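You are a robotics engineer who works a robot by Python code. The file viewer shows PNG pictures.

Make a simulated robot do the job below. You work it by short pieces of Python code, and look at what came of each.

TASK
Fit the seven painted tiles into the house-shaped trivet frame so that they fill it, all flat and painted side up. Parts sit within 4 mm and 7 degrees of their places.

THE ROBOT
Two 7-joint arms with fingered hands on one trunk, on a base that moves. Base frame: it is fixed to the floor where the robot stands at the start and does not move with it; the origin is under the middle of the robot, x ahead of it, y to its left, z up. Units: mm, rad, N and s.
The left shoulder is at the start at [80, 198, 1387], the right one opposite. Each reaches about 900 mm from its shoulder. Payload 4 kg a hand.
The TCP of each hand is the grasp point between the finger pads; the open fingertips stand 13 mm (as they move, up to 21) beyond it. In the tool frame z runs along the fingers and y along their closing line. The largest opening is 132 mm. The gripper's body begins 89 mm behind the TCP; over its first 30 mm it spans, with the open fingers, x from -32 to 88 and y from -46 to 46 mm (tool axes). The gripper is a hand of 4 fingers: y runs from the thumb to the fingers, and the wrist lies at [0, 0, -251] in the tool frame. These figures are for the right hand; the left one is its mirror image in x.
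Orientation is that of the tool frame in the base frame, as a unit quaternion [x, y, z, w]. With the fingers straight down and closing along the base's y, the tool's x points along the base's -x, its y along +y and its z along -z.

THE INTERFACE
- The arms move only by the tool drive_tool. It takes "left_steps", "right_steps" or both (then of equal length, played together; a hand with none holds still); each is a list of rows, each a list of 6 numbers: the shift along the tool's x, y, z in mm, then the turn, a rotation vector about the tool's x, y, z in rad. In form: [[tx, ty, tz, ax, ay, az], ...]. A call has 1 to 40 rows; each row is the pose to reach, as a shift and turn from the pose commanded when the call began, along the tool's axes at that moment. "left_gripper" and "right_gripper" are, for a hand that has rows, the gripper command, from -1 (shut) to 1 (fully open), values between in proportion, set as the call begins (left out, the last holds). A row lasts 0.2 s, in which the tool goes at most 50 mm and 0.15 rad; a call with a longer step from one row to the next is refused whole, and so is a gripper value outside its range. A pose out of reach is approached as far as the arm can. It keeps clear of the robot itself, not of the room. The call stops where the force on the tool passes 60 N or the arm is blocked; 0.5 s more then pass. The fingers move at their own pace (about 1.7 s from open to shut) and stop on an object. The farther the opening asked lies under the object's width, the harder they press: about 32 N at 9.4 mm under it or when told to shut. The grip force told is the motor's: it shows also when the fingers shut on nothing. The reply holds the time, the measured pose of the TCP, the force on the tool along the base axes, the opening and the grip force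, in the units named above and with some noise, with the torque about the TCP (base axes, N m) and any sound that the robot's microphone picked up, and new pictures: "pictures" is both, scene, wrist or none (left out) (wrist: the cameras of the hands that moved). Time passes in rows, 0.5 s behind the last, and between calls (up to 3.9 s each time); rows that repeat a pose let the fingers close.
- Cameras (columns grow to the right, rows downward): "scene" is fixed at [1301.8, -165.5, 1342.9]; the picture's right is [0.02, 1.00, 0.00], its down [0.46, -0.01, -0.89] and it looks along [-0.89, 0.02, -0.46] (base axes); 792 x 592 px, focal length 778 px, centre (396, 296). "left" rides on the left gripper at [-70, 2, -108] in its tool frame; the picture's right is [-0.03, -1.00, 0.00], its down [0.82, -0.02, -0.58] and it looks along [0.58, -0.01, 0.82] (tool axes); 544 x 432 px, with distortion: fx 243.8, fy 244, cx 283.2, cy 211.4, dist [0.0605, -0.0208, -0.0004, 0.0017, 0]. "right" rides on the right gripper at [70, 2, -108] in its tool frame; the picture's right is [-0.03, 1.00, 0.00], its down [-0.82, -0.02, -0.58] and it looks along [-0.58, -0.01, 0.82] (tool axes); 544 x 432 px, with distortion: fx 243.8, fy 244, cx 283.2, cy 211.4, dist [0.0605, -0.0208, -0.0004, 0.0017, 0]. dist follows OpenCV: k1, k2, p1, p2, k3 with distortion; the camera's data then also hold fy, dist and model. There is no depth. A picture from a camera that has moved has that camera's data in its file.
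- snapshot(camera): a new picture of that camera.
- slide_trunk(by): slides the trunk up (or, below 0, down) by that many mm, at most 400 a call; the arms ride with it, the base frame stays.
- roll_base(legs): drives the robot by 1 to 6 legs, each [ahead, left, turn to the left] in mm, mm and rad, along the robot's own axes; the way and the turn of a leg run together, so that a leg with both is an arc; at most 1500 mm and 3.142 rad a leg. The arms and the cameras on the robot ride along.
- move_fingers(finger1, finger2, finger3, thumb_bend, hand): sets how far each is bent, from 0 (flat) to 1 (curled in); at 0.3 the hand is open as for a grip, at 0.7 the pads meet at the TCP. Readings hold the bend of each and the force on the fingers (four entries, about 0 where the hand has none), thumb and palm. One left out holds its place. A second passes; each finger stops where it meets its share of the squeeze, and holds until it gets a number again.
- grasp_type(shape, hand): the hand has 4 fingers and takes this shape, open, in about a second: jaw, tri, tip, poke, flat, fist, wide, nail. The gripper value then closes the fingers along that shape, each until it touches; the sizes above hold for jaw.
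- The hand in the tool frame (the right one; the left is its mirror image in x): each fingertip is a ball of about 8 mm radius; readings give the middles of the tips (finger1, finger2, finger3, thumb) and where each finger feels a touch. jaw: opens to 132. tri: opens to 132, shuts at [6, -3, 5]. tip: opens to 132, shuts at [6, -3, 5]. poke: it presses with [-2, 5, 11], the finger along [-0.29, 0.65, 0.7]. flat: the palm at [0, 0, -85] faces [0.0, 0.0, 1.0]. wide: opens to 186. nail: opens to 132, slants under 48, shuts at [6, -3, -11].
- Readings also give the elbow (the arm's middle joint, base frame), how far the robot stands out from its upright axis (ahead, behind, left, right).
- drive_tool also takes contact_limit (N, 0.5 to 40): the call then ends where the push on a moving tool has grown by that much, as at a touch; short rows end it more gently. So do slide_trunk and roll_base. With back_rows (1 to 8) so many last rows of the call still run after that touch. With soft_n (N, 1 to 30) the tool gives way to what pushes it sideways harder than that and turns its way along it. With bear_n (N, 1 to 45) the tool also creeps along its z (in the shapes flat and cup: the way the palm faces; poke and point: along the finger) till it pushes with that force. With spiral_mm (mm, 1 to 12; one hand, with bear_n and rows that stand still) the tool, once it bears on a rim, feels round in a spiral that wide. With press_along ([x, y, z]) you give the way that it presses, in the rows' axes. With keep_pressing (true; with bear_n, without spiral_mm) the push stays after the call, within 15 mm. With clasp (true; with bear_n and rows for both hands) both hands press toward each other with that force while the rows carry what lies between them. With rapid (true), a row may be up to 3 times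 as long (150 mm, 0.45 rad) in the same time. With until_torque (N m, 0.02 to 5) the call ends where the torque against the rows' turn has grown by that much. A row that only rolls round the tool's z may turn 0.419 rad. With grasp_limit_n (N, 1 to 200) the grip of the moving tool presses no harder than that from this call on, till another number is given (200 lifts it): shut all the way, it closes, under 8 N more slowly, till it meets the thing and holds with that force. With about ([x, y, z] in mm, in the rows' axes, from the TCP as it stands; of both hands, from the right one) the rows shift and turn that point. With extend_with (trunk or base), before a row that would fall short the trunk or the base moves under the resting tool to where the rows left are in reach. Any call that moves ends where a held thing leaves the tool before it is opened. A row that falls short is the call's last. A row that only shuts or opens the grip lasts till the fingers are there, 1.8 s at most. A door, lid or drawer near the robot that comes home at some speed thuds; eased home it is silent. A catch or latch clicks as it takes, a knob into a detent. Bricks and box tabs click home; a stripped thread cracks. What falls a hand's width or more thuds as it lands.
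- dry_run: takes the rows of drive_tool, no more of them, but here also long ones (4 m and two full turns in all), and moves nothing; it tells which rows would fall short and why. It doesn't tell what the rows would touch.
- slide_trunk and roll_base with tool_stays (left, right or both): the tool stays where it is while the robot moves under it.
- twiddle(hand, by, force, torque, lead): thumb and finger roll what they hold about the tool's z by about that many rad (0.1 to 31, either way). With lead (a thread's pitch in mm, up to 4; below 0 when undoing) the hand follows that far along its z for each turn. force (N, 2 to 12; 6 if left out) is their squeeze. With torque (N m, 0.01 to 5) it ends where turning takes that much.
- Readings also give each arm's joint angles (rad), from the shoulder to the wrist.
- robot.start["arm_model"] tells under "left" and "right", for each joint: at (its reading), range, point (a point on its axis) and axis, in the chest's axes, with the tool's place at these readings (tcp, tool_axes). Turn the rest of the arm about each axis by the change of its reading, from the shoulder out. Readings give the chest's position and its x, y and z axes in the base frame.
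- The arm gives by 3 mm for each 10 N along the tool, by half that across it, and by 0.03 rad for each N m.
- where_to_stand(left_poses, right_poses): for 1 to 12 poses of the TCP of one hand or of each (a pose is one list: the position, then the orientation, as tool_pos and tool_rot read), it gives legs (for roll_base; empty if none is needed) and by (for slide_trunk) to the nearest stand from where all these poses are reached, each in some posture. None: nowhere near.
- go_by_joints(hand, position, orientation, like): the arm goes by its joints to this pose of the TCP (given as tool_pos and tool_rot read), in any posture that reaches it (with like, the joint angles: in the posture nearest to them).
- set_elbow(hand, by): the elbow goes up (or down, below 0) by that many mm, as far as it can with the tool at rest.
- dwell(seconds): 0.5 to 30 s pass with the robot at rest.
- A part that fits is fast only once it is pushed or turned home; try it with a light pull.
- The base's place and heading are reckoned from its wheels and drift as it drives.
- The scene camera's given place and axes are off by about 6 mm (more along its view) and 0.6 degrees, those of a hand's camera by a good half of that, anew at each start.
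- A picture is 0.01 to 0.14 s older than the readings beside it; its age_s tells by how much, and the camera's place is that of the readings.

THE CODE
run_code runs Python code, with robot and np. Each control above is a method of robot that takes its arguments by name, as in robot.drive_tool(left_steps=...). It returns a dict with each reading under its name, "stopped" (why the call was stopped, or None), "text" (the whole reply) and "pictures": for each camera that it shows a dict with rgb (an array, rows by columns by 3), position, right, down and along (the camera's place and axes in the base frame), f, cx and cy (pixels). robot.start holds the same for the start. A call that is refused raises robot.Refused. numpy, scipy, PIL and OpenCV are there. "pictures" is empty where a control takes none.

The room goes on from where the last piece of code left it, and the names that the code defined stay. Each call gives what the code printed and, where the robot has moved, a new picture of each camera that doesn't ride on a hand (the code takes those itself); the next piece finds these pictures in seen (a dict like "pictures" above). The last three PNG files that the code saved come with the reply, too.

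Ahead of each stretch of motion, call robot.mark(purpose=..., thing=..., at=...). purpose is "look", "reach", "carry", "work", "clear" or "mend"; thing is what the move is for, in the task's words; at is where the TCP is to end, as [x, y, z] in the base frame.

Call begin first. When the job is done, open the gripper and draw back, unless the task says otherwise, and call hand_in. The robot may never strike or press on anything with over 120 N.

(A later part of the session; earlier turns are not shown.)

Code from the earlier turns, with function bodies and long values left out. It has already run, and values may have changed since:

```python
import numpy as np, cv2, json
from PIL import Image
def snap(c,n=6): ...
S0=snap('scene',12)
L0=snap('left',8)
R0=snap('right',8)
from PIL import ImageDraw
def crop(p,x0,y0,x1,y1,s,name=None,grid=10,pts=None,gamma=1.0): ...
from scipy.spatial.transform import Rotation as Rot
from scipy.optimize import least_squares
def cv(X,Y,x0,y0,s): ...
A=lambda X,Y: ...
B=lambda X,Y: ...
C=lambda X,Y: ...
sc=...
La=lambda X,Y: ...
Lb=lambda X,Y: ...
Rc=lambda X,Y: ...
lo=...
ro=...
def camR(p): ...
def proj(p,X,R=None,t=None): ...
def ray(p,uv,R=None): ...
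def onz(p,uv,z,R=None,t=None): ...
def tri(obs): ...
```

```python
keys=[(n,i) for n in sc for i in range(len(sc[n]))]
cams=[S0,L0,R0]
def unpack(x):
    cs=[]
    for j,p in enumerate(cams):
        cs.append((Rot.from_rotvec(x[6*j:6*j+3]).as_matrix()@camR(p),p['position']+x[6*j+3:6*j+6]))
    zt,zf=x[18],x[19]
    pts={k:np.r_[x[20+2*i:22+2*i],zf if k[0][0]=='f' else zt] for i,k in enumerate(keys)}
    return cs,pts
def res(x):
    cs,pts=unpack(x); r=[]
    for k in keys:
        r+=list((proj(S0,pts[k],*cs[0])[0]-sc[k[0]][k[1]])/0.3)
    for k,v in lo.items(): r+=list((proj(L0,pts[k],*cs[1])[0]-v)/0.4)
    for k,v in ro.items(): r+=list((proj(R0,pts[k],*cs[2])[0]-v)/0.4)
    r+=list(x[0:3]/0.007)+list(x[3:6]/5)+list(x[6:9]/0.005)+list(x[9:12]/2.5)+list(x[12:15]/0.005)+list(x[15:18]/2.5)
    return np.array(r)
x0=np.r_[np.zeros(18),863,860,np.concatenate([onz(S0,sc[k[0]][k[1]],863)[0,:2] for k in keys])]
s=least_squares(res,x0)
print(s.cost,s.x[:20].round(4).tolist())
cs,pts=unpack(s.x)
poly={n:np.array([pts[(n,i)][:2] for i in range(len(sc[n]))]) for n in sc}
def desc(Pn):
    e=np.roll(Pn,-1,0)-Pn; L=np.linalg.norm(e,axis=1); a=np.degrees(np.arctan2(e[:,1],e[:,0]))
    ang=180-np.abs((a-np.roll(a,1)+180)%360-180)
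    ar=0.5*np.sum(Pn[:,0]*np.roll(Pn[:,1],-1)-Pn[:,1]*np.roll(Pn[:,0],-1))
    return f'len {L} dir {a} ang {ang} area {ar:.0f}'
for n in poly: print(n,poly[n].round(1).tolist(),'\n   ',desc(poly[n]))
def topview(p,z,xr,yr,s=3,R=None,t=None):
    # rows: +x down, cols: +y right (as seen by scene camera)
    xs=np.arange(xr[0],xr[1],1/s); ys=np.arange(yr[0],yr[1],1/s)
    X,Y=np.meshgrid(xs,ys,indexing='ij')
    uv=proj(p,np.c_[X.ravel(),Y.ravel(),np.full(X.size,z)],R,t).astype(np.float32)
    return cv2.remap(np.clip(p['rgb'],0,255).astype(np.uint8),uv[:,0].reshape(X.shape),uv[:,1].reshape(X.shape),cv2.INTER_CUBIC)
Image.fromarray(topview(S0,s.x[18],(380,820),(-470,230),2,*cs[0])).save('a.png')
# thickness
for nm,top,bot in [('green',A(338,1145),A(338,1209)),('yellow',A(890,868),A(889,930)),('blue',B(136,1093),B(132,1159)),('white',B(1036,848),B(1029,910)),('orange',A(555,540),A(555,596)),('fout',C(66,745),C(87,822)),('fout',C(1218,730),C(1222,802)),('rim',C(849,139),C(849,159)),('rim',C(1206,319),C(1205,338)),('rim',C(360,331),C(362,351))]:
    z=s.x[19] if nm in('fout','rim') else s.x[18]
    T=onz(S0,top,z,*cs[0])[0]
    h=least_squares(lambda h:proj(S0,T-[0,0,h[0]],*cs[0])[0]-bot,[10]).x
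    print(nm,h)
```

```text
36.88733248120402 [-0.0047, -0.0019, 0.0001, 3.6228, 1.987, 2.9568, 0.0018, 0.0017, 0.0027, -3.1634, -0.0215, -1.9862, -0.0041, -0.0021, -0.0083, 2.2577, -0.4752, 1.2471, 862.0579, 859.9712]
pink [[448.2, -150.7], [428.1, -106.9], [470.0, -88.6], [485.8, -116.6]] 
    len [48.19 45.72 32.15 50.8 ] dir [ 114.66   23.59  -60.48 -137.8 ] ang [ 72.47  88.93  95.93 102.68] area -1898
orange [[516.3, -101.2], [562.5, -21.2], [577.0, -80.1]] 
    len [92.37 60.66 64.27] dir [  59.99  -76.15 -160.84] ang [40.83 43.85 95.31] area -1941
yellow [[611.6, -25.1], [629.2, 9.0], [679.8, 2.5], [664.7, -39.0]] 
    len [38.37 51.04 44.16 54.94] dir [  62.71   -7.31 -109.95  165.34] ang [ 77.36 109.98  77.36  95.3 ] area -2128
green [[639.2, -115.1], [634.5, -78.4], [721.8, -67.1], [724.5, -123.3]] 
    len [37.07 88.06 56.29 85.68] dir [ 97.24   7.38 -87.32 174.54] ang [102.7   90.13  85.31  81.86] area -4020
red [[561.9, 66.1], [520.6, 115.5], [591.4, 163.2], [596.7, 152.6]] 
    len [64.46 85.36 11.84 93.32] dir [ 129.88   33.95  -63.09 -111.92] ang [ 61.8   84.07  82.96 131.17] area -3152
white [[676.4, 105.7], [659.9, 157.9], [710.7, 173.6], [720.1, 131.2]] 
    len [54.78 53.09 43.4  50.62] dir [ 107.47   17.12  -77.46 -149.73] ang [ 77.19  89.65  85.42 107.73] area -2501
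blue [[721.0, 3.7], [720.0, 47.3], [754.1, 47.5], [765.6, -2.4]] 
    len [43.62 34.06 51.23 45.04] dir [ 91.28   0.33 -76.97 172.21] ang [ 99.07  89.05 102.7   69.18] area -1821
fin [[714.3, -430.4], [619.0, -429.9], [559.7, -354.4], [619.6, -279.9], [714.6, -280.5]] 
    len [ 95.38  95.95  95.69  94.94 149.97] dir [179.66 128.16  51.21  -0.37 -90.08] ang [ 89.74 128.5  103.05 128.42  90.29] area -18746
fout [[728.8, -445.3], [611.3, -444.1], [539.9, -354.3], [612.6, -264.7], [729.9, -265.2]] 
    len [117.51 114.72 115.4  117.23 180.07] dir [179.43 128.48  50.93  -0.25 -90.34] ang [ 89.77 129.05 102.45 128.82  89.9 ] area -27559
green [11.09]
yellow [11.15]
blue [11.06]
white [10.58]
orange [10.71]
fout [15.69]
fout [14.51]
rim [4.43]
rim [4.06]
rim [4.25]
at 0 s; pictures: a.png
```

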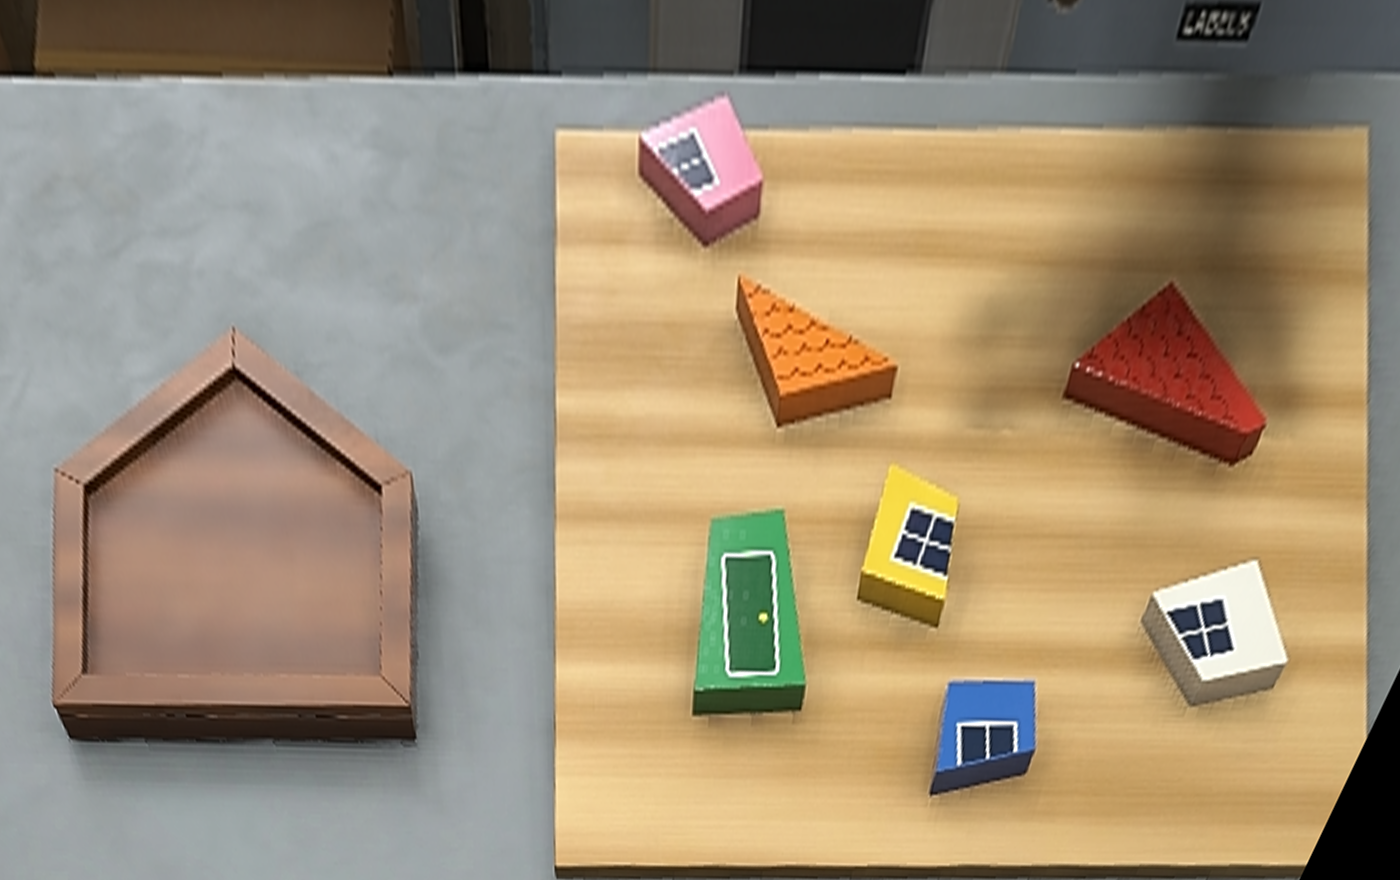

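```python
zt0,zf0=s.x[18],s.x[19]
def R2(a): return np.array([[np.cos(a),-np.sin(a)],[np.sin(a),np.cos(a)]])
def centroid(Pn):
    x,y=Pn.T; c=x*np.roll(y,-1)-np.roll(x,-1)*y
    return np.array([((x+np.roll(x,-1))*c).sum(),((y+np.roll(y,-1))*c).sum()])/(3*c.sum())
names=['orange','red','yellow','blue','pink','white','green']
rot0=dict(orange=-8.7,red=-119.8,yellow=-70,blue=178.7,pink=-113.6,white=78,green=-2.7)
cen0=dict(orange=(598,-325),red=(603,-380),yellow=(650,-402),blue=(693,-405),pink=(693,-303),white=(645,-306),green=(672,-355))
# edge pairs: (tile,edge)-(tile,edge); frame edges: 0 left wall,1 left slope,2 right slope,3 right wall,4 base
adjF=[('orange',0,2),('red',3,1),('red',2,0),('yellow',2,0),('blue',1,0),('blue',0,4),('green',2,4),('pink',1,4),('pink',0,3),('white',2,3)]
adjT=[('orange',2,'red',0),('yellow',3,'red',1),('yellow',1,'blue',2),('yellow',0,'green',3),('blue',3,'green',3),('pink',2,'green',1),('white',0,'green',1),('white',3,'pink',3),('white',1,'orange',1),('green',0,'red',1)]
def edge(Pn,i):
    a,b=Pn[i],Pn[(i+1)%len(Pn)]; t=(b-a)/np.linalg.norm(b-a); return a,b,np.array([-t[1],t[0]])  # outward normal for cw
def layout(x,shape):
    return {n:(shape[n]-centroid(shape[n]))@R2(x[3*i+2]).T+x[3*i:3*i+2] for i,n in enumerate(names)}
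def gaps(Lay,F):
    gF=[];gT=[]
    for n,e,f in adjF:
        a,b,_=edge(Lay[n],e); p,q,nn=edge(F,f); gF+= [(p-a)@nn,(p-b)@nn]
    for n,e,m,f in adjT:
        a,b,_=edge(Lay[n],e); p,q,nn=edge(Lay[m],f); gT+=[(a-p)@nn,(b-p)@nn]
    return np.array(gF),np.array(gT)
def solve_layout(shape,F,x0):
    def r(x):
        gF,gT=gaps(layout(x,shape),F); return np.r_[gF-x[21],gT-x[22]]
    return least_squares(r,x0)
xl=solve_layout(poly,poly['fin'],np.r_[np.concatenate([np.r_[cen0[n],np.radians(rot0[n])] for n in names]),1,1]).x
Lay=layout(xl,poly)
print(xl[21:],*gaps(Lay,poly['fin']),sep='\n')
for i,n in enumerate(names): print(n,centroid(poly[n]),'->',xl[3*i:3*i+2],np.degrees(xl[3*i+2]).round(1))
col=dict(orange=(250,140,40),red=(190,40,30),yellow=(245,215,60),blue=(60,110,200),pink=(240,160,190),white=(235,235,220),green=(70,165,95))
def drawlay(Lay,F,name,circ=[]):
    im=Image.new('RGB',(1000,1000),(120,90,70)); d=ImageDraw.Draw(im); c=F.mean(0)
    f=lambda p:(500+(p[1]-c[1])*5,500+(p[0]-c[0])*5)
    d.polygon([f(p) for p in F],fill=(30,20,10))
    for n in Lay:
        d.polygon([f(p) for p in Lay[n]],fill=col[n])
        for i,p in enumerate(Lay[n]): d.text(f(p*0.85+0.15*centroid(Lay[n])),str(i),fill=(0,0,0))
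        x,y=f(centroid(Lay[n])); d.ellipse([x-3,y-3,x+3,y+3],fill=(0,0,0))
    for p,n in circ:
        x,y=f(p); d.ellipse([x-40,y-40,x+40,y+40],outline=col[n],width=3)
    im.save(name)
drawlay(Lay,poly['fin'],'a.png')
def Rpsi(deg): return Rot.from_euler('z',deg,degrees=True)*Rot.from_quat([0,1,0,0])
def pose(x,y,z,psi): return [x,y,z]+list(Rpsi(psi).as_quat())
poses=[pose(690,140,872,-78),pose(560,115,872,60),pose(740,23,872,-90),pose(457,-116,872,114),pose(646,-14,872,70),pose(693,-405,876,90),pose(693,-405,930,90),pose(693,-303,876,0),pose(700,-355,876,90),pose(603,-380,876,-60),pose(740,23,940,-90),pose(690,140,940,-78)]
r=robot.where_to_stand(right_poses=poses); print(r['text'])
# base front & table edge
print('base front',onz(R0,[(355,20)],250),onz(R0,[(355,20)],100))
print('table edge',onz(R0,[(300,147),(75,152)],845), onz(S0,[(132,318),(700,311)],845))
```

```text
[0.53 2.01]
[0.44 0.67 0.83 0.44 0.23 0.73 0.46 0.73 0.29 0.4  0.8  0.41 0.53 0.52 0.24 0.87 0.6  0.13 0.7  0.48]
[2.04 2.02 2.24 1.92 1.97 2.17 2.13 2.02 1.67 2.01 1.96 1.72 2.18 1.97 2.   2.05 1.84 2.22 2.1  1.96]
orange [551.96 -67.46] -> [ 600.89 -326.4 ] -8.9
red [561.29 116.58] -> [ 605.64 -380.5 ] -119.7
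yellow [646.89 -13.66] -> [ 651.57 -404.03] -70.7
blue [740.73  23.06] -> [ 693.61 -405.56] 179.1
pink [ 456.86 -116.74] -> [ 693.44 -302.68] -114.5
white [690.73 142.  ] -> [ 647.04 -306.93] 77.4
green [682.97 -95.75] -> [ 673.77 -355.04] -2.8
legs: [[75.0, -75.0, 0.0], [0.0, 0.0, 1.047]]
by: -100.0
base front [[233.13  -1.66 250.  ]] [[229.14  32.89 100.  ]]
table edge [[ 374.19 -189.59  845.  ]
 [ 376.06 -480.07  845.  ]] [[ 388.15 -497.25  845.  ]
 [ 384.05  264.91  845.  ]]
at 0 s; pictures: scene, a.png
```

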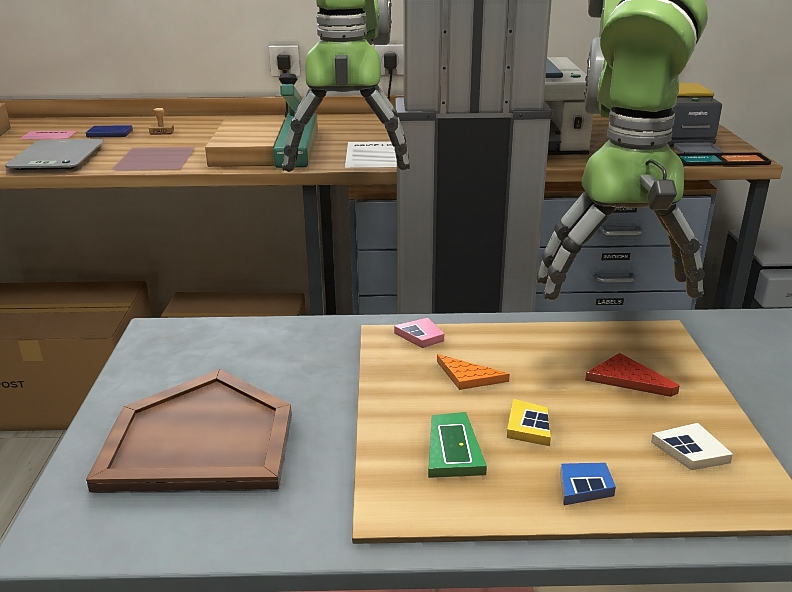

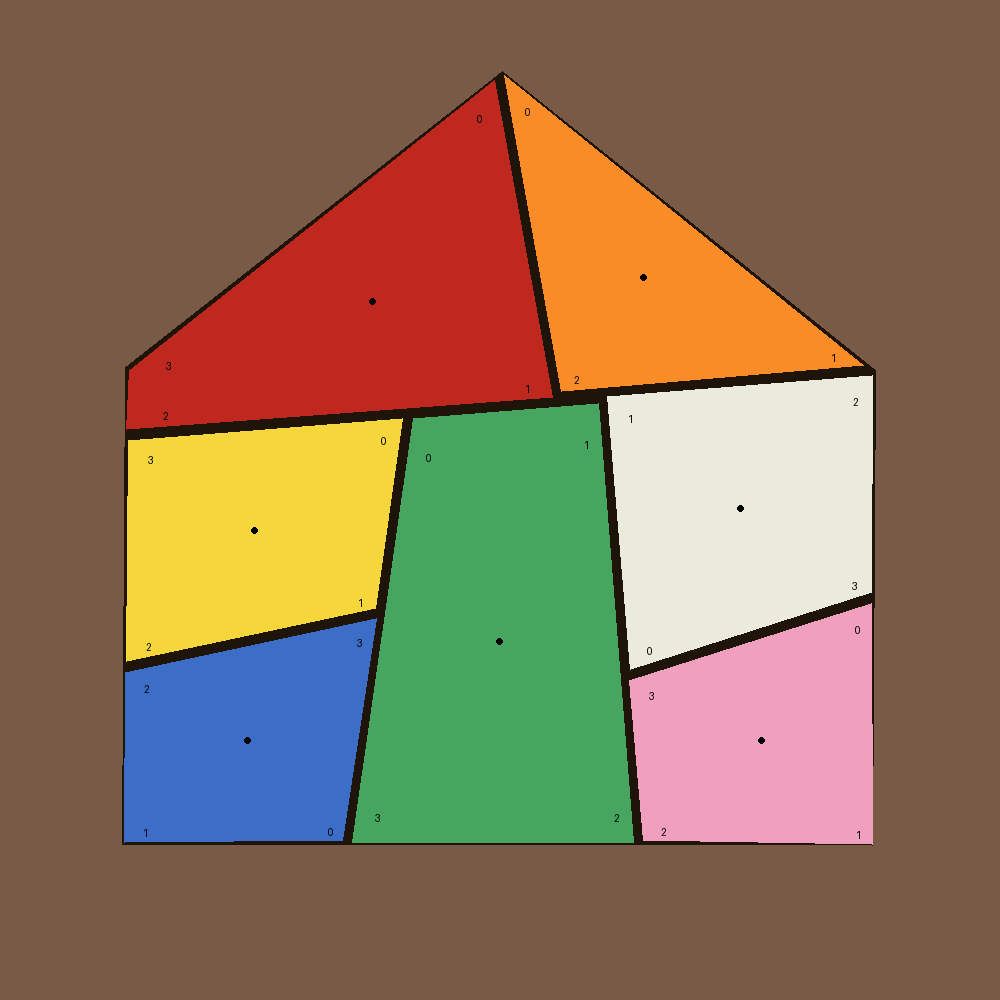

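```python
AM=robot.start['arm_model']
def fk(side,q):
    m=AM[side]; R=np.eye(3); t=np.zeros(3); el=None; ptsj=[]
    for i in range(7):
        a=np.array(m['axis'][i]); a=a/np.linalg.norm(a); p=np.array(m['point'][i])
        ptsj.append(R@p+t)
        Ri=Rot.from_rotvec(a*(q[i]-m['at'][i])).as_matrix()
        t=R@(p-Ri@p)+t; R=R@Ri
    return R@np.array(m['tcp'])+t, R@np.array(m['tool_axes']).T, ptsj
def ik(side,pos,Rm,q0):
    rg=np.array(AM[side]['range']); mid=rg.mean(1); half=(rg[:,1]-rg[:,0])/2
    def r(q):
        p,R,_=fk(side,q); return np.r_[p-pos,300*Rot.from_matrix(R@Rm.T).as_rotvec(),0.5*((q-mid)/half)**3]
    s=least_squares(r,np.clip(q0,rg[:,0]+1e-3,rg[:,1]-1e-3),bounds=(rg[:,0],rg[:,1]))
    return s.x,np.linalg.norm(s.fun[:6])
qs=np.array(AM['right']['at'])
tests={'pink':(457,-116),'orange':(552,-67),'red':(561,116),'white':(690,142),'blue':(741,23),'tblue':(694,-406),'tgreenpush':(740,-355),'torange':(601,-326)}
for (bx,by,dz) in [(100,80,-130),(100,80,-200),(110,70,-160)]:
    print(bx,by,dz)
    for n,(x,y) in tests.items():
        for z in (868,950):
            q,e=ik('right',np.array([x-2-bx,y+1-by,z-1388-dz]),Rpsi(0).as_matrix(),qs)
            print('  ',n,z,q,round(e,1))
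print(np.abs(seen['scene']['rgb'].astype(float)-S0['rgb']).mean())
for z in (200,250,300): print(z,onz(R0,[(285,0),(292,12),(305,20),(340,21),(385,17),(410,10),(425,0)],z)[:,:2].round().tolist())
crop(R0,130,0,544,160,3,'a.png')
```

```text
100 80 -130
   pink 868 [-0.01 -0.84  1.34  1.52  1.95  2.75  0.39] 0.0
   pink 950 [-0.01 -1.04  1.66  1.49  1.85  2.86  0.28] 23.3
   orange 868 [-0.14 -0.44  1.33  1.09  2.05  2.63  0.62] 0.0
   orange 950 [-0.14 -0.48  1.66  0.9   1.85  2.86  0.41] 8.9
   red 868 [-0.55 -0.11  1.23  0.8   2.18  2.47  1.16] 0.0
   red 950 [-0.55 -0.08  1.47  0.65  1.93  2.78  0.91] 0.0
   white 868 [-0.47  0.65  0.44  0.72  2.31  2.29  1.21] 0.0
   white 950 [-0.47  0.65  0.74  0.52  2.17  2.48  1.07] 0.0
   blue 868 [-0.25  0.7   0.37  0.73  2.32  2.27  0.99] 0.0
   blue 950 [-0.25  0.69  0.68  0.53  2.18  2.47  0.86] 0.0
   tblue 868 [0.51 0.8  0.25 0.74 2.34 2.24 0.26] 0.0
   tblue 950 [0.51 0.77 0.57 0.56 2.2  2.44 0.12] 0.0
   tgreenpush 868 [0.4  0.96 0.1  0.66 2.41 2.13 0.44] 0.0
   tgreenpush 950 [0.4  0.94 0.33 0.61 2.23 2.4  0.26] 0.0
   torange 868 [ 0.46 -0.    1.17  0.72  2.22  2.42  0.19] 0.0
   torange 950 [ 0.46  0.04  1.39  0.58  1.99  2.7  -0.04] 0.0
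100 80 -200
   pink 868 [-0.01 -1.02  1.66  1.46  1.85  2.86  0.28] 14.8
   pink 950 [-0.01 -1.14  1.66  1.71  1.85  2.86  0.28] 71.4
   orange 868 [-0.14 -0.49  1.66  0.89  1.85  2.86  0.41] 0.0
   orange 950 [-0.14 -0.43  1.66  0.95  1.85  2.86  0.41] 60.0
   red 868 [-0.55 -0.09  1.43  0.68  1.97  2.73  0.94] 0.0
   red 950 [-0.55  0.06  1.66  0.34  1.85  2.86  0.82] 12.4
   white 868 [-0.47  0.64  0.71  0.55  2.2   2.45  1.1 ] 0.0
   white 950 [-0.47  0.74  0.87  0.38  2.04  2.65  0.94] 0.0
   blue 868 [-0.25  0.69  0.65  0.56  2.2   2.44  0.88] 0.0
   blue 950 [-0.25  0.78  0.82  0.39  2.05  2.63  0.72] 0.0
   tblue 868 [0.51 0.77 0.54 0.58 2.22 2.42 0.14] 0.0
   tblue 950 [ 0.51  0.86  0.71  0.41  2.07  2.61 -0.01] 0.0
   tgreenpush 868 [0.4  0.94 0.29 0.63 2.26 2.37 0.28] 0.0
   tgreenpush 950 [0.4  1.   0.48 0.46 2.11 2.55 0.14] 0.0
   torange 868 [ 0.46  0.03  1.36  0.61  2.03  2.66 -0.  ] 0.0
   torange 950 [ 0.46  0.15  1.61  0.3   1.84  2.86 -0.18] 0.0
110 70 -160
   pink 868 [-0.05 -0.96  1.51  1.51  1.85  2.86  0.32] 0.0
   pink 950 [-0.05 -1.13  1.66  1.64  1.85  2.86  0.32] 43.1
   orange 868 [-0.17 -0.49  1.46  1.08  1.92  2.78  0.52] 0.0
   orange 950 [-0.17 -0.52  1.66  0.99  1.85  2.86  0.44] 34.1
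   red 868 [-0.58 -0.12  1.32  0.77  2.09  2.59  1.1 ] 0.0
   red 950 [-0.58 -0.07  1.59  0.53  1.85  2.86  0.86] 0.0
   white 868 [-0.49  0.6   0.62  0.63  2.26  2.36  1.18] 0.0
   white 950 [-0.49  0.65  0.85  0.45  2.11  2.56  1.03] 0.0
   blue 868 [-0.27  0.63  0.59  0.64  2.26  2.36  0.96] 0.0
   blue 950 [-0.27  0.68  0.82  0.46  2.12  2.55  0.81] 0.0
   tblue 868 [0.5  0.66 0.55 0.64 2.27 2.35 0.19] 0.0
   tblue 950 [0.5  0.7  0.78 0.47 2.12 2.54 0.05] 0.0
   tgreenpush 868 [0.39 0.83 0.31 0.69 2.3  2.31 0.33] 0.0
   tgreenpush 950 [0.39 0.84 0.58 0.51 2.16 2.5  0.19] 0.0
   torange 868 [ 0.45 -0.06  1.29  0.73  2.11  2.56  0.09] 0.0
   torange 950 [ 0.45  0.    1.53  0.52  1.86  2.84 -0.16] 0.0
0.649506885086826
200 [[181.0, -201.0], [207.0, -180.0], [227.0, -141.0], [233.0, -35.0], [228.0, 98.0], [215.0, 168.0], [195.0, 204.0]]
250 [[185.0, -201.0], [210.0, -182.0], [228.0, -145.0], [234.0, -44.0], [230.0, 82.0], [217.0, 148.0], [198.0, 183.0]]
300 [[189.0, -202.0], [213.0, -183.0], [230.0, -148.0], [235.0, -53.0], [231.0, 66.0], [220.0, 128.0], [201.0, 161.0]]
at 0 s; pictures: a.png
```

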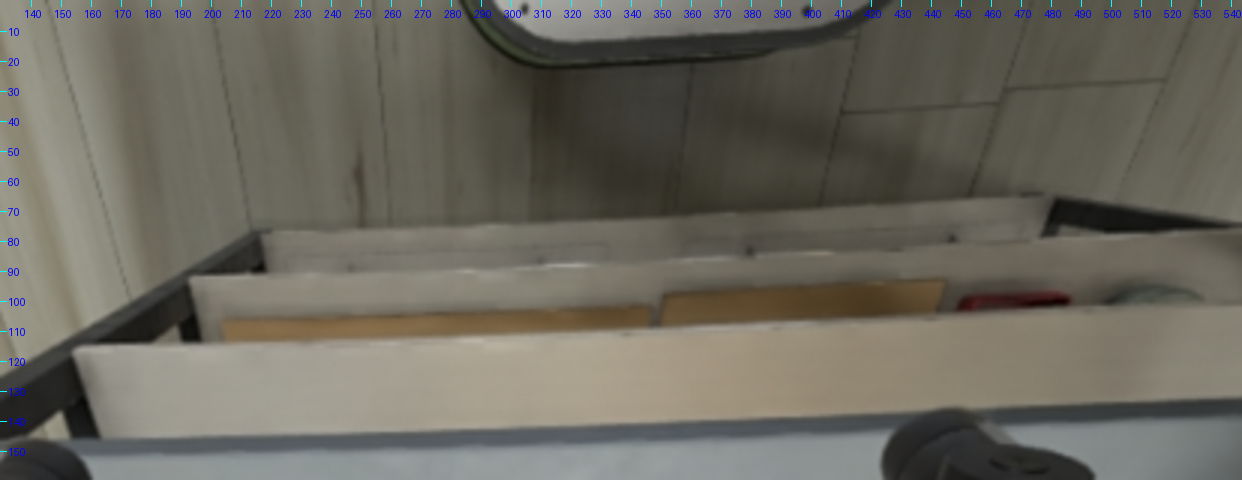

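```python
ST={'r':robot.start}
def upd(r):
    ST['r']=r
    return r
def cur(h='right'):
    r=ST['r']; return np.array(r[h+'_tool_pos'],float),Rot.from_quat(r[h+'_tool_rot'])
def psi_of(R):
    y=R.as_matrix()[:,1]; return np.degrees(np.arctan2(-y[0],y[1]))
def show(r,h='right'):
    p,R=cur(h); M=R.as_matrix()
    print('t',r['time'],'stop',r['stopped'],'pos',p,'psi %.2f'%psi_of(R),'tilt',(M[:2,2]*1000).round(1),'F',r[h+'_contact_force'],'w',r[h+'_width'],'g',r[h+'_gripper_force'],'q',r[h+'_joint angles'],'chest',r['chest position'])
def plan(way,h='right',v=40.,w=0.135,smooth=12.,ramp=2.5,start=None,psi0=None):
    """way: list of (x,y,z,psi_deg) (psi unwrapped); returns rows from the present pose"""
    p0,R0_=cur(h) if start is None else start
    ps=psi_of(R0_)
    ref=ST.get('psi_'+h,0.) if psi0 is None else psi0
    ps+=360*round((ref-ps)/360)
    W=np.array([np.r_[p0,ps]]+[np.array(a,float) for a in way])
    seg=np.maximum(np.linalg.norm(np.diff(W[:,:3],axis=0),axis=1)/v,np.abs(np.radians(np.diff(W[:,3])))/w)+1e-6
    T=np.r_[0,np.cumsum(seg)]
    n=2000; tt=np.linspace(0,T[-1],n)
    D=np.stack([np.interp(tt,T,W[:,k]) for k in range(4)],1)
    if len(W)>2 and smooth>0:
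        k=int(min(n//4,max(1,smooth/v/T[-1]*n)))
        ker=np.hanning(2*k+3)[1:-1]; ker/=ker.sum()
        E=np.r_[2*D[0]-D[k:0:-1],D,2*D[-1]-D[-2:-k-2:-1]]
        D=np.stack([np.convolve(E[:,j],ker,'valid') for j in range(4)],1)
    L=T[-1]; ra=min(ramp,max(1.0,np.sqrt(L*ramp))); N=int(np.ceil(L+ra-1e-6)); N=max(N,2)
    u=np.linspace(0,N,4001); vel=np.minimum(1,np.minimum(u,N-u)/min(ra,N/2)); sfun=np.cumsum(vel); sfun=(sfun-sfun[0])/(sfun[-1]-sfun[0])
    sk=np.interp(np.arange(1,N+1),u,sfun)
    Q=np.stack([np.interp(sk*L,tt,D[:,j]) for j in range(4)],1)
    tilt0=(Rpsi(ps).inv()*R0_).as_rotvec()
    rows=[]
    for q,s_ in zip(Q,sk):
        Rk=Rpsi(q[3])*Rot.from_rotvec(tilt0*(1-s_))
        rows.append(list(R0_.inv().apply(q[:3]-p0))+list((R0_.inv()*Rk).as_rotvec()))
    return [[float(a) for a in r_] for r_ in rows],Q
def go(way,h='right',grip=None,hold=0,dry=False,v=40.,w=0.135,smooth=12.,**kw):
    rows,Q=plan(way,h,v,w,smooth)
    rows+= [rows[-1]]*hold
    if dry:
        print(len(rows),robot.dry_run(**{h+'_steps':rows})['text']); return
    a={h+'_steps':rows}
    if grip is not None: a[h+'_gripper']=float(grip)
    r=upd(robot.drive_tool(**a,**kw)); ST['psi_'+h]=way[-1][3]; show(r,h); return r
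go([(390,290,1040,0)],'left',dry=True)
```

```text
10 left hand would fall short: row 9, 10 (row 9: the arm would meet the robot's body; short by 20.0 mm and 0.0 rad; no clear posture reaches the last pose from here; it does with the base 71.0 mm ahead and 71.0 to the left; it does with the tool turned by [0.262, 0.0, 0.0] rad about the base axes; with extend_with the robot looks for a place from which the rows are in reach)
left fingertips at the last pose, as now bent (base frame): [[406.0, 364.0, 1035.0], [370.0, 364.0, 1035.0], [371.0, 216.0, 1035.0], [407.0, 216.0, 1035.0]]
at 0 s; pictures: scene
```

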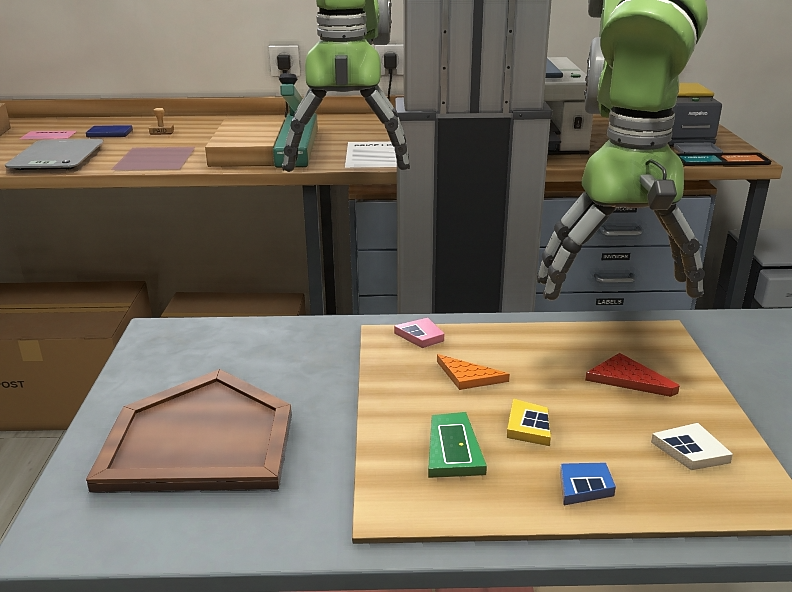

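```python
rows,_=plan([(460,335,1040,0)],'left')
t=robot.dry_run(left_steps=rows)['text']; print(t)
if 'fall short' not in t or 'no row' in t:
    robot.mark(purpose='clear',thing='left hand, away from over the tiles',at=[460,335,1040])
    go([(460,335,1040,0)],'left')
    robot.mark(purpose='reach',thing='pink tile',at=[430,-141,956])
    r=upd(robot.roll_base(legs=[[105,70,0]])); show(r); print(r['robot x, y, heading'])
    if r['stopped'] is None:
        r=upd(robot.slide_trunk(by=-90)); show(r); show(r,'left')
        R1=snap('right',6); crop(R1,0,0,544,432,2,'a.png',grid=50)
```

```text
every row is in reach
left fingertips at the last pose, as now bent (base frame): [[476.0, 410.0, 1036.0], [440.0, 410.0, 1036.0], [441.0, 262.0, 1036.0], [477.0, 262.0, 1036.0]]
t 3.2 stop None pos [ 458.2  336.  1039.5] psi -0.11 tilt [-4.  0.] F [-0.5, 0.1, 0.5] w 131.9 g 0.1 q [0.349, -0.372, 1.543, 0.812, 2.058, 2.621, -3.002] chest [1.8, 0.6, 1392.2]
t 5.1 stop None pos [ 432.6 -137.8 1044. ] psi 0.11 tilt [-2. -2.] F [-0.7, -0.2, 0.0] w 132.0 g 0.0 q [0.056, -1.122, 1.604, 1.576, 1.852, 2.855, 0.225] chest [107.9, 73.4, 1392.2]
[105.5, 74.5, 0.002]
t 6.7 stop None pos [ 429.7 -138.1  956.1] psi 0.11 tilt [0. 0.] F [-0.8, -0.8, 0.5] w 132.0 g 0.0 q [0.056, -1.1, 1.576, 1.585, 1.838, 2.871, 0.209] chest [105.1, 72.6, 1304.2]
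t 6.7 stop None pos [561.  407.3 950.3] psi 0.11 tilt [ 2. -2.] F [0.2, 0.3, 0.1] w 131.9 g 0.2 q [0.353, -0.37, 1.515, 0.845, 2.056, 2.63, -3.011] chest [105.1, 72.6, 1304.2]
at 7 s; pictures: scene, a.png
```

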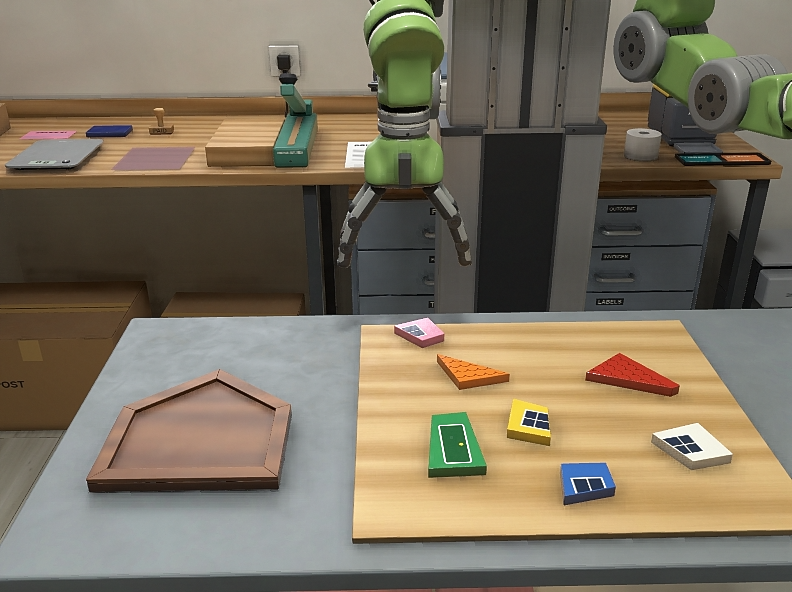

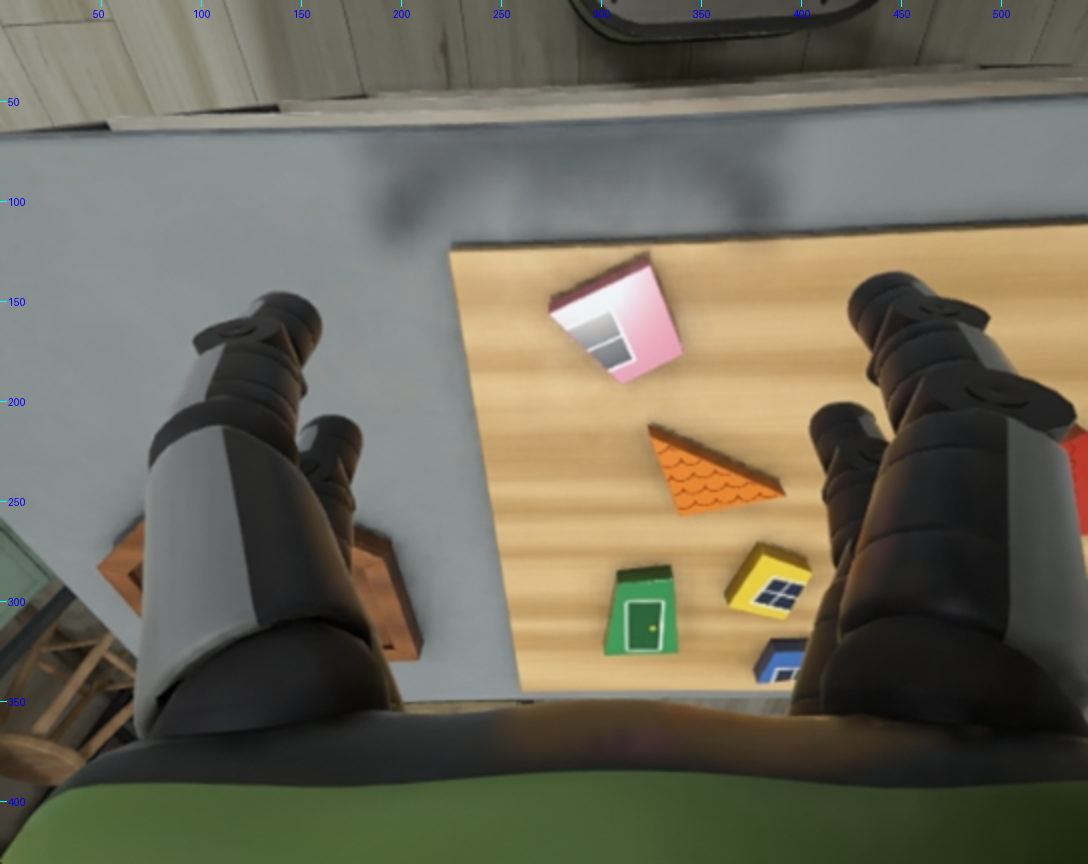

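```python
robot.mark(purpose='reach',thing='pink tile',at=[457,-117,866])
r=upd(robot.grasp_type(shape='tip',hand='right')); print(r['text'])
R2_=snap('right',6); crop(R2_,0,0,544,432,2,'a.png',grid=50)
```

```text
time: 7.6
left_tool_pos: [561.3, 407.3, 949.8]
left_tool_rot: [-0.001, 1.0, -0.001, 0.001]
left_contact_force: [-0.3, 0.1, 0.0]
left_ft_torque: [0.0, -0.01, -0.01]
left_width: 131.9
left_gripper_force: 0.0
left_shape: jaw
left_bend: [0.3, 0.3, 0.3, 0.3]
left_finger forces: [0.0, 0.0, 0.0, 0.0, 0.0, 0.0]
left_fingertips: [[-18.0, 74.9, 5.4], [18.6, 74.0, 4.7], [17.9, -73.9, 5.0], [-18.3, -74.3, 5.1]]
left_joint angles: [0.353, -0.367, 1.511, 0.845, 2.058, 2.628, -3.009]
left_elbow: [282.1, 307.5, 1112.2]
right_tool_pos: [429.9, -138.2, 955.7]
right_tool_rot: [0.0, 1.0, 0.0, 0.0]
right_contact_force: [0.4, -0.1, 0.6]
right_ft_torque: [-0.01, 0.01, 0.01]
right_width: 132.0
right_gripper_force: 0.1
right_shape: tip
right_bend: [0.3, 0.3, 0.3, 0.3]
right_finger forces: [0.0, 0.0, 0.0, 0.1, 0.1, 0.1]
right_fingertips: [[17.5, 74.5, 5.7], [-18.6, 74.1, 4.7], [-17.6, -73.5, 5.3], [18.5, -74.3, 5.6]]
right_joint angles: [0.056, -1.096, 1.574, 1.583, 1.838, 2.871, 0.211]
right_elbow: [143.6, -123.9, 1094.0]
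trunk travel left (down, up): [-711.0, 129.0]
robot x, y, heading: [105.0, 74.3, 0.0]
stands out: [553.0, 275.0, 419.0, 294.0]
chest position: [105.1, 72.6, 1304.3]
chest axes: [[1.0, 0.0008, -0.0011], [-0.0008, 1.0, -0.0003], [0.0011, 0.0003, 1.0]]
at 8 s; pictures: scene, a.png
```

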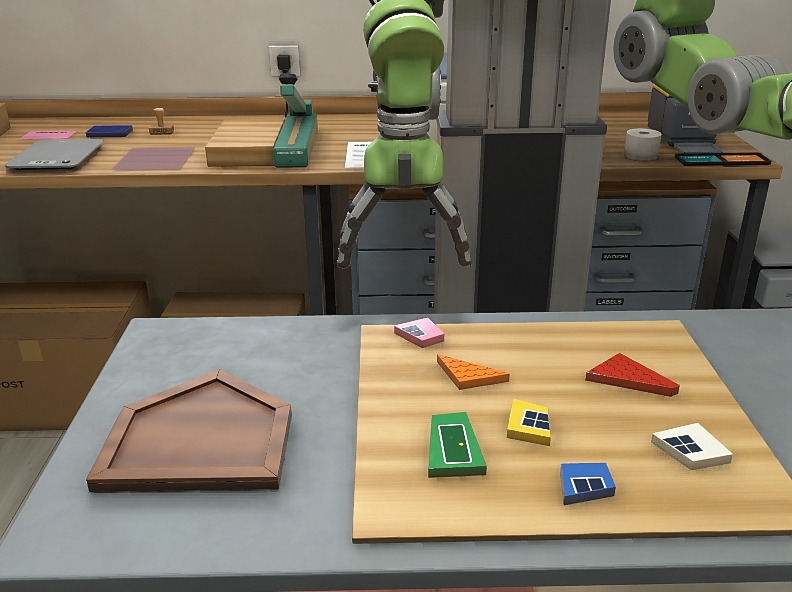

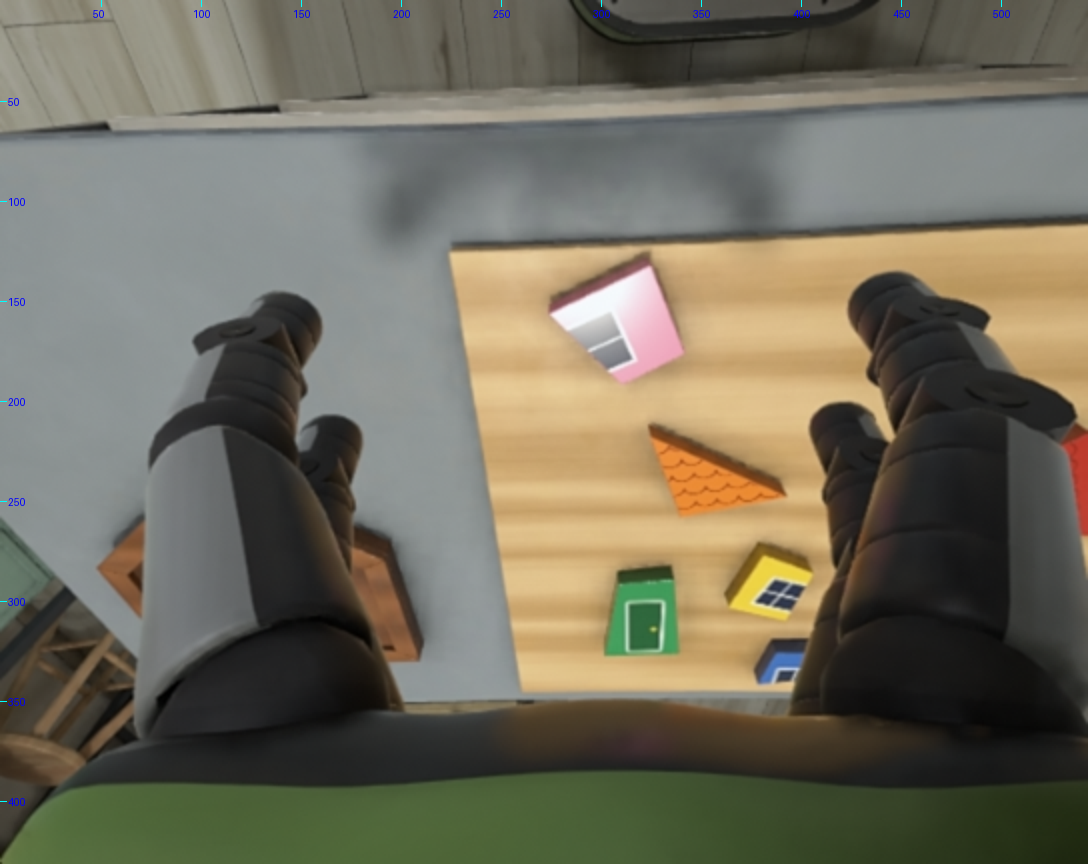

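```python
r=robot.snapshot(camera='right'); print(r.keys())
for i in range(5):
    p=robot.snapshot(camera='right')['pictures']['right']; print(p['position'],p['right'].tolist(),p['along'].tolist())
pc,Rc_=cur(); print(Rc_.inv().apply(R2_['position']-pc),(Rc_.as_matrix().T@camR(R2_)).round(4).tolist())
from scipy.ndimage import map_coordinates, gaussian_filter1d
def edge_pts(p,a3,b3,R,t,w=3.0,lo_=0.1,hi_=0.9,step=1.5,mask=None,ming=4.0):
    """subpixel edge points near the projected 3D segment"""
    ua,ub=proj(p,np.array([a3,b3]),R,t); L=np.linalg.norm(ub-ua)
    n=max(3,int(L*(hi_-lo_)/step)); f=np.linspace(lo_,hi_,n)
    X=a3+f[:,None]*(b3-a3)
    if np.min(((X-t)@R)[:,2])<20: return np.zeros((0,2)),f[:0]
    U=proj(p,X,R,t); U2=proj(p,X+0.01*(b3-a3),R,t); T=U2-U; T/=np.linalg.norm(T,axis=1)[:,None]; Nn=np.c_[-T[:,1],T[:,0]]
    ds=np.arange(-w-1,w+1.01,0.125)
    H,Wd=p['rgb'].shape[:2]
    ok=(U[:,0]>w+3)&(U[:,0]<Wd-w-4)&(U[:,1]>w+3)&(U[:,1]<H-w-4)
    if mask is not None:
        ui=np.clip(U.round().astype(int),0,[Wd-1,H-1]); ok&=~mask[ui[:,1],ui[:,0]]
    if 'spl' not in p:
        from scipy.ndimage import spline_filter
        p['spl']=[spline_filter(p['rgb'][:,:,c].astype(float),3) for c in range(3)]
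    prof=0
    for o in (-0.7,0,0.7):
        Q=U[:,None,:]+ds[None,:,None]*Nn[:,None,:]+o*T[:,None,:]
        prof=prof+np.stack([map_coordinates(p['spl'][c],[Q[...,1],Q[...,0]],order=3,prefilter=False,mode='nearest') for c in range(3)],-1)/3
    g=np.linalg.norm(gaussian_filter1d(prof,3,axis=1,order=1),axis=2)*8
    out=[];fo=[]
    for i in np.where(ok)[0]:
        gi=g[i]; pk=[k for k in range(8,len(ds)-8) if gi[k]>=gi[k-1] and gi[k]>gi[k+1] and gi[k]>ming]
        if not pk: continue
        k=max(pk,key=lambda k:gi[k]*np.exp(-0.5*(ds[k]/(0.7*w))**2))
        d=ds[k]+0.125*0.5*(gi[k-1]-gi[k+1])/(gi[k-1]-2*gi[k]+gi[k+1])
        out.append(U[i]+d*Nn[i]); fo.append(f[i])
    return np.array(out).reshape(-1,2),np.array(fo)
def norm_xy(p,uv):
    d=ray(p,uv,np.eye(3)); return d/d[:,2:3]
def line_res(p,nxy,a3,b3,R,t):
    n=np.cross((a3-t)@R,(b3-t)@R); n/=np.hypot(n[0],n[1]); return p['f']*(nxy@n)
def finger_mask(p,thr=62,grow=3):
    a=p['rgb']; mx=a.max(2); mn=a.min(2)
    m=((mx<thr)&(mx-mn<22)).astype(np.uint8)
    m=cv2.morphologyEx(m,cv2.MORPH_OPEN,np.ones((7,7),np.uint8))
    n,lab,st,_=cv2.connectedComponentsWithStats(m)
    m=np.isin(lab,[i for i in range(1,n) if st[i,4]>600]).astype(np.uint8)
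    return cv2.dilate(m,np.ones((2*grow+1,2*grow+1),np.uint8))>0
shape={n:poly[n]-centroid(poly[n]) for n in names}
shape['fin']=poly['fin']-centroid(poly['fin']); shape['fout']=poly['fout']-centroid(poly['fin'])
def P3(n,ps,z): # ps: x,y,angle
    Q=shape[n]@R2(ps[2]).T+ps[:2]; return np.c_[Q,np.full(len(Q),z)]
def collect(p,X,R,t,w,mask=None,skip=()):
    E=[]
    for i in range(len(X)):
        if i in skip: continue
        uv,f=edge_pts(p,X[i],X[(i+1)%len(X)],R,t,w,mask=mask)
        if len(uv)>=3: E.append((i,uv,norm_xy(p,uv)))
    return E
def eres(p,E,X,R,t):
    return np.concatenate([line_res(p,nx,X[i],X[(i+1)%len(X)],R,t) for i,uv,nx in E]) if E else np.zeros(0)
def fit2d(p,n,ps,z,R,t,ws=(5,3,2,1.5),mask=None,skip=()):
    ps=np.array(ps,float)
    for w in ws:
        E=collect(p,P3(n,ps,z),R,t,w,mask,skip)
        s_=least_squares(lambda x:eres(p,E,P3(n,x,z),R,t),ps,loss='soft_l1',f_scale=0.3,x_scale=[1,1,0.03]); ps=s_.x
    return ps,E,np.median(np.abs(s_.fun))
pose0={n:np.r_[centroid(poly[n]),0] for n in names}; pose0['fin']=np.r_[centroid(poly['fin']),0]
m=finger_mask(R2_); ov=[]
for n in ['pink','orange','yellow','green']:
    ps,E,e=fit2d(R2_,n,pose0[n],862,camR(R2_),R2_['position'],mask=m); print(n,ps-pose0[n],np.degrees(ps[2]),e)
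    ov.append(proj(R2_,P3(n,ps,862)))
crop(R2_,250,110,430,340,5,'a.png',pts=ov)
```

```text
dict_keys(['stopped', 'text', 'taken', 'pictures'])
[ 363.1 -136.4 1064.4] [0.024, 0.9997, 0.0004] [0.5749, -0.0135, -0.8181]
[ 363.1 -136.4 1064.4] [0.024, 0.9997, 0.0004] [0.5749, -0.0135, -0.8181]
[ 363.1 -136.4 1064.4] [0.024, 0.9997, 0.0004] [0.5749, -0.0135, -0.8181]
[ 363.1 -136.4 1064.4] [0.024, 0.9997, 0.0004] [0.5749, -0.0135, -0.8181]
[ 363.1 -136.4 1064.4] [0.024, 0.9997, 0.0004] [0.5749, -0.0135, -0.8181]
[  66.8    1.8 -108.7] [[-0.024, -0.8179, -0.5749], [0.9997, -0.0199, -0.0135], [-0.0004, -0.5751, 0.8181]]
pink [-1.38  4.19  0.  ] 0.1948634861364102 0.4211932340147866
orange [-2.57  4.7   0.02] 1.0020337881043475 0.18160691295301506
yellow [-3.82  4.79  0.  ] 0.18216208617735016 0.04992934160265837
green [-4.22  5.21  0.  ] 0.2301963267341715 0.28723532939427565
at 8 s; pictures: a.png
```

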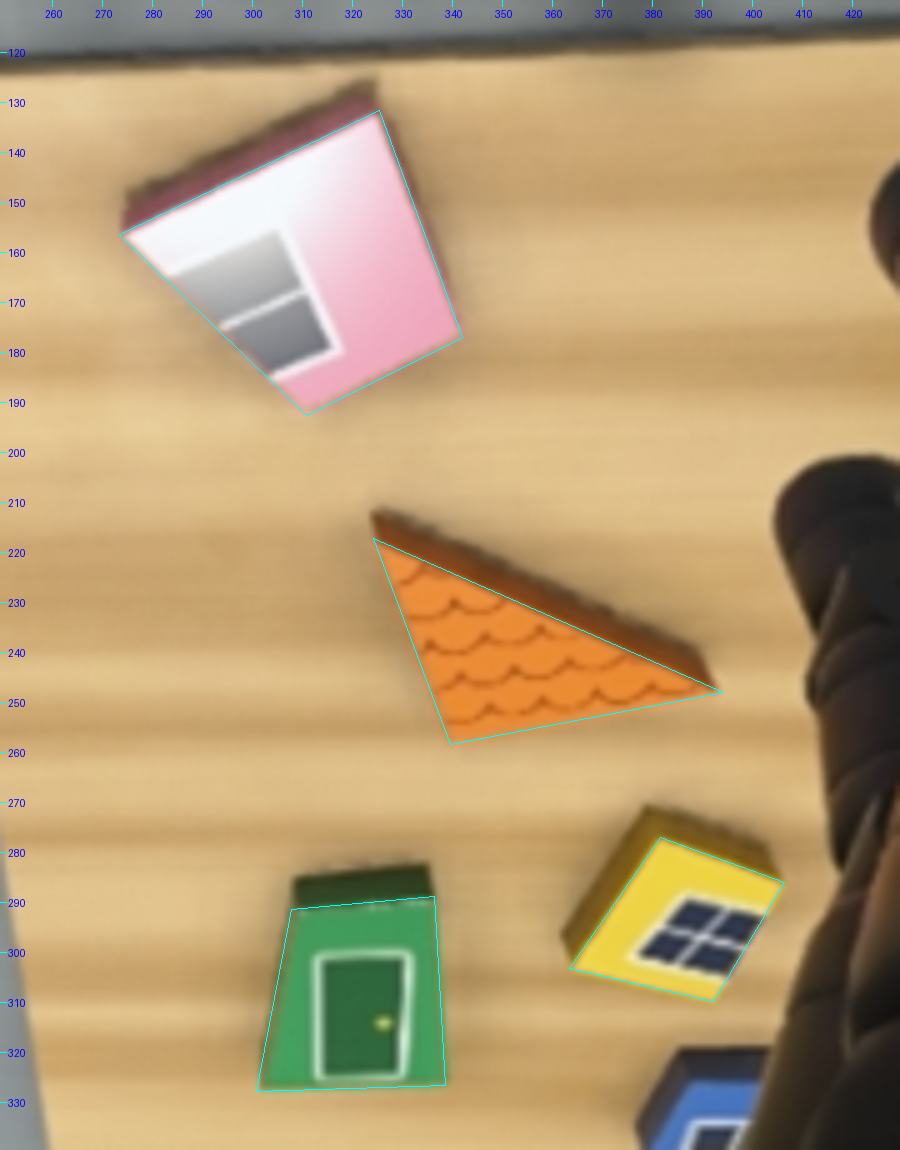

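```python
VIEWS=[]
def look(tag,n=4):
    p=snap('right',n); p['tag']=tag; p['rd']=ST['r']; VIEWS.append(p)
    pc,Rc_=cur(); M=Rc_.as_matrix().T@camR(p)
    print('cam in tool',Rc_.inv().apply(p['position']-pc),'drot',(Rot.from_matrix(M@MOUNT_R.T).as_rotvec()*1000).round(1),'tips',ST['r']['right_fingertips'])
    return p
MOUNT_R=(Rpsi(0).as_matrix().T@camR(R0))
R2_['tag']='r2'; R2_['rd']=ST['r']; VIEWS.append(R2_)
def G(w): return w/66.-1
c=np.array([455.5,-112.5]); xt=Rpsi(33.3).as_matrix()[:2,0]
tgt=np.r_[c-10*xt,912]
robot.mark(purpose='reach',thing='pink tile',at=list(tgt))
r=go([(*tgt,33.3)],grip=G(62),hold=0)
print(r['right_bend'])
p=look('pink_pre'); crop(p,0,0,544,432,2,'a.png',grid=50)
```

```text
t 9.5 stop None pos [ 465.7 -108.2  912.6] psi 33.46 tilt [-3.3 -3.1] F [-0.5, 0.3, 0.7] w 51.3 g 0.0 q [-0.063, -0.876, 1.41, 1.461, 2.025, 2.66, -0.066] chest [105.4, 72.7, 1304.3]
[0.57, 0.57, 0.57, 0.53]
cam in tool [  69.96    1.61 -108.09] drot [ 1.1 -1.3  1.9] tips [[18.7, 29.5, 4.0], [-17.5, 30.6, 4.6], [-18.0, -29.6, 4.1], [17.9, -33.7, 5.5]]
at 10 s; pictures: scene, a.png
```

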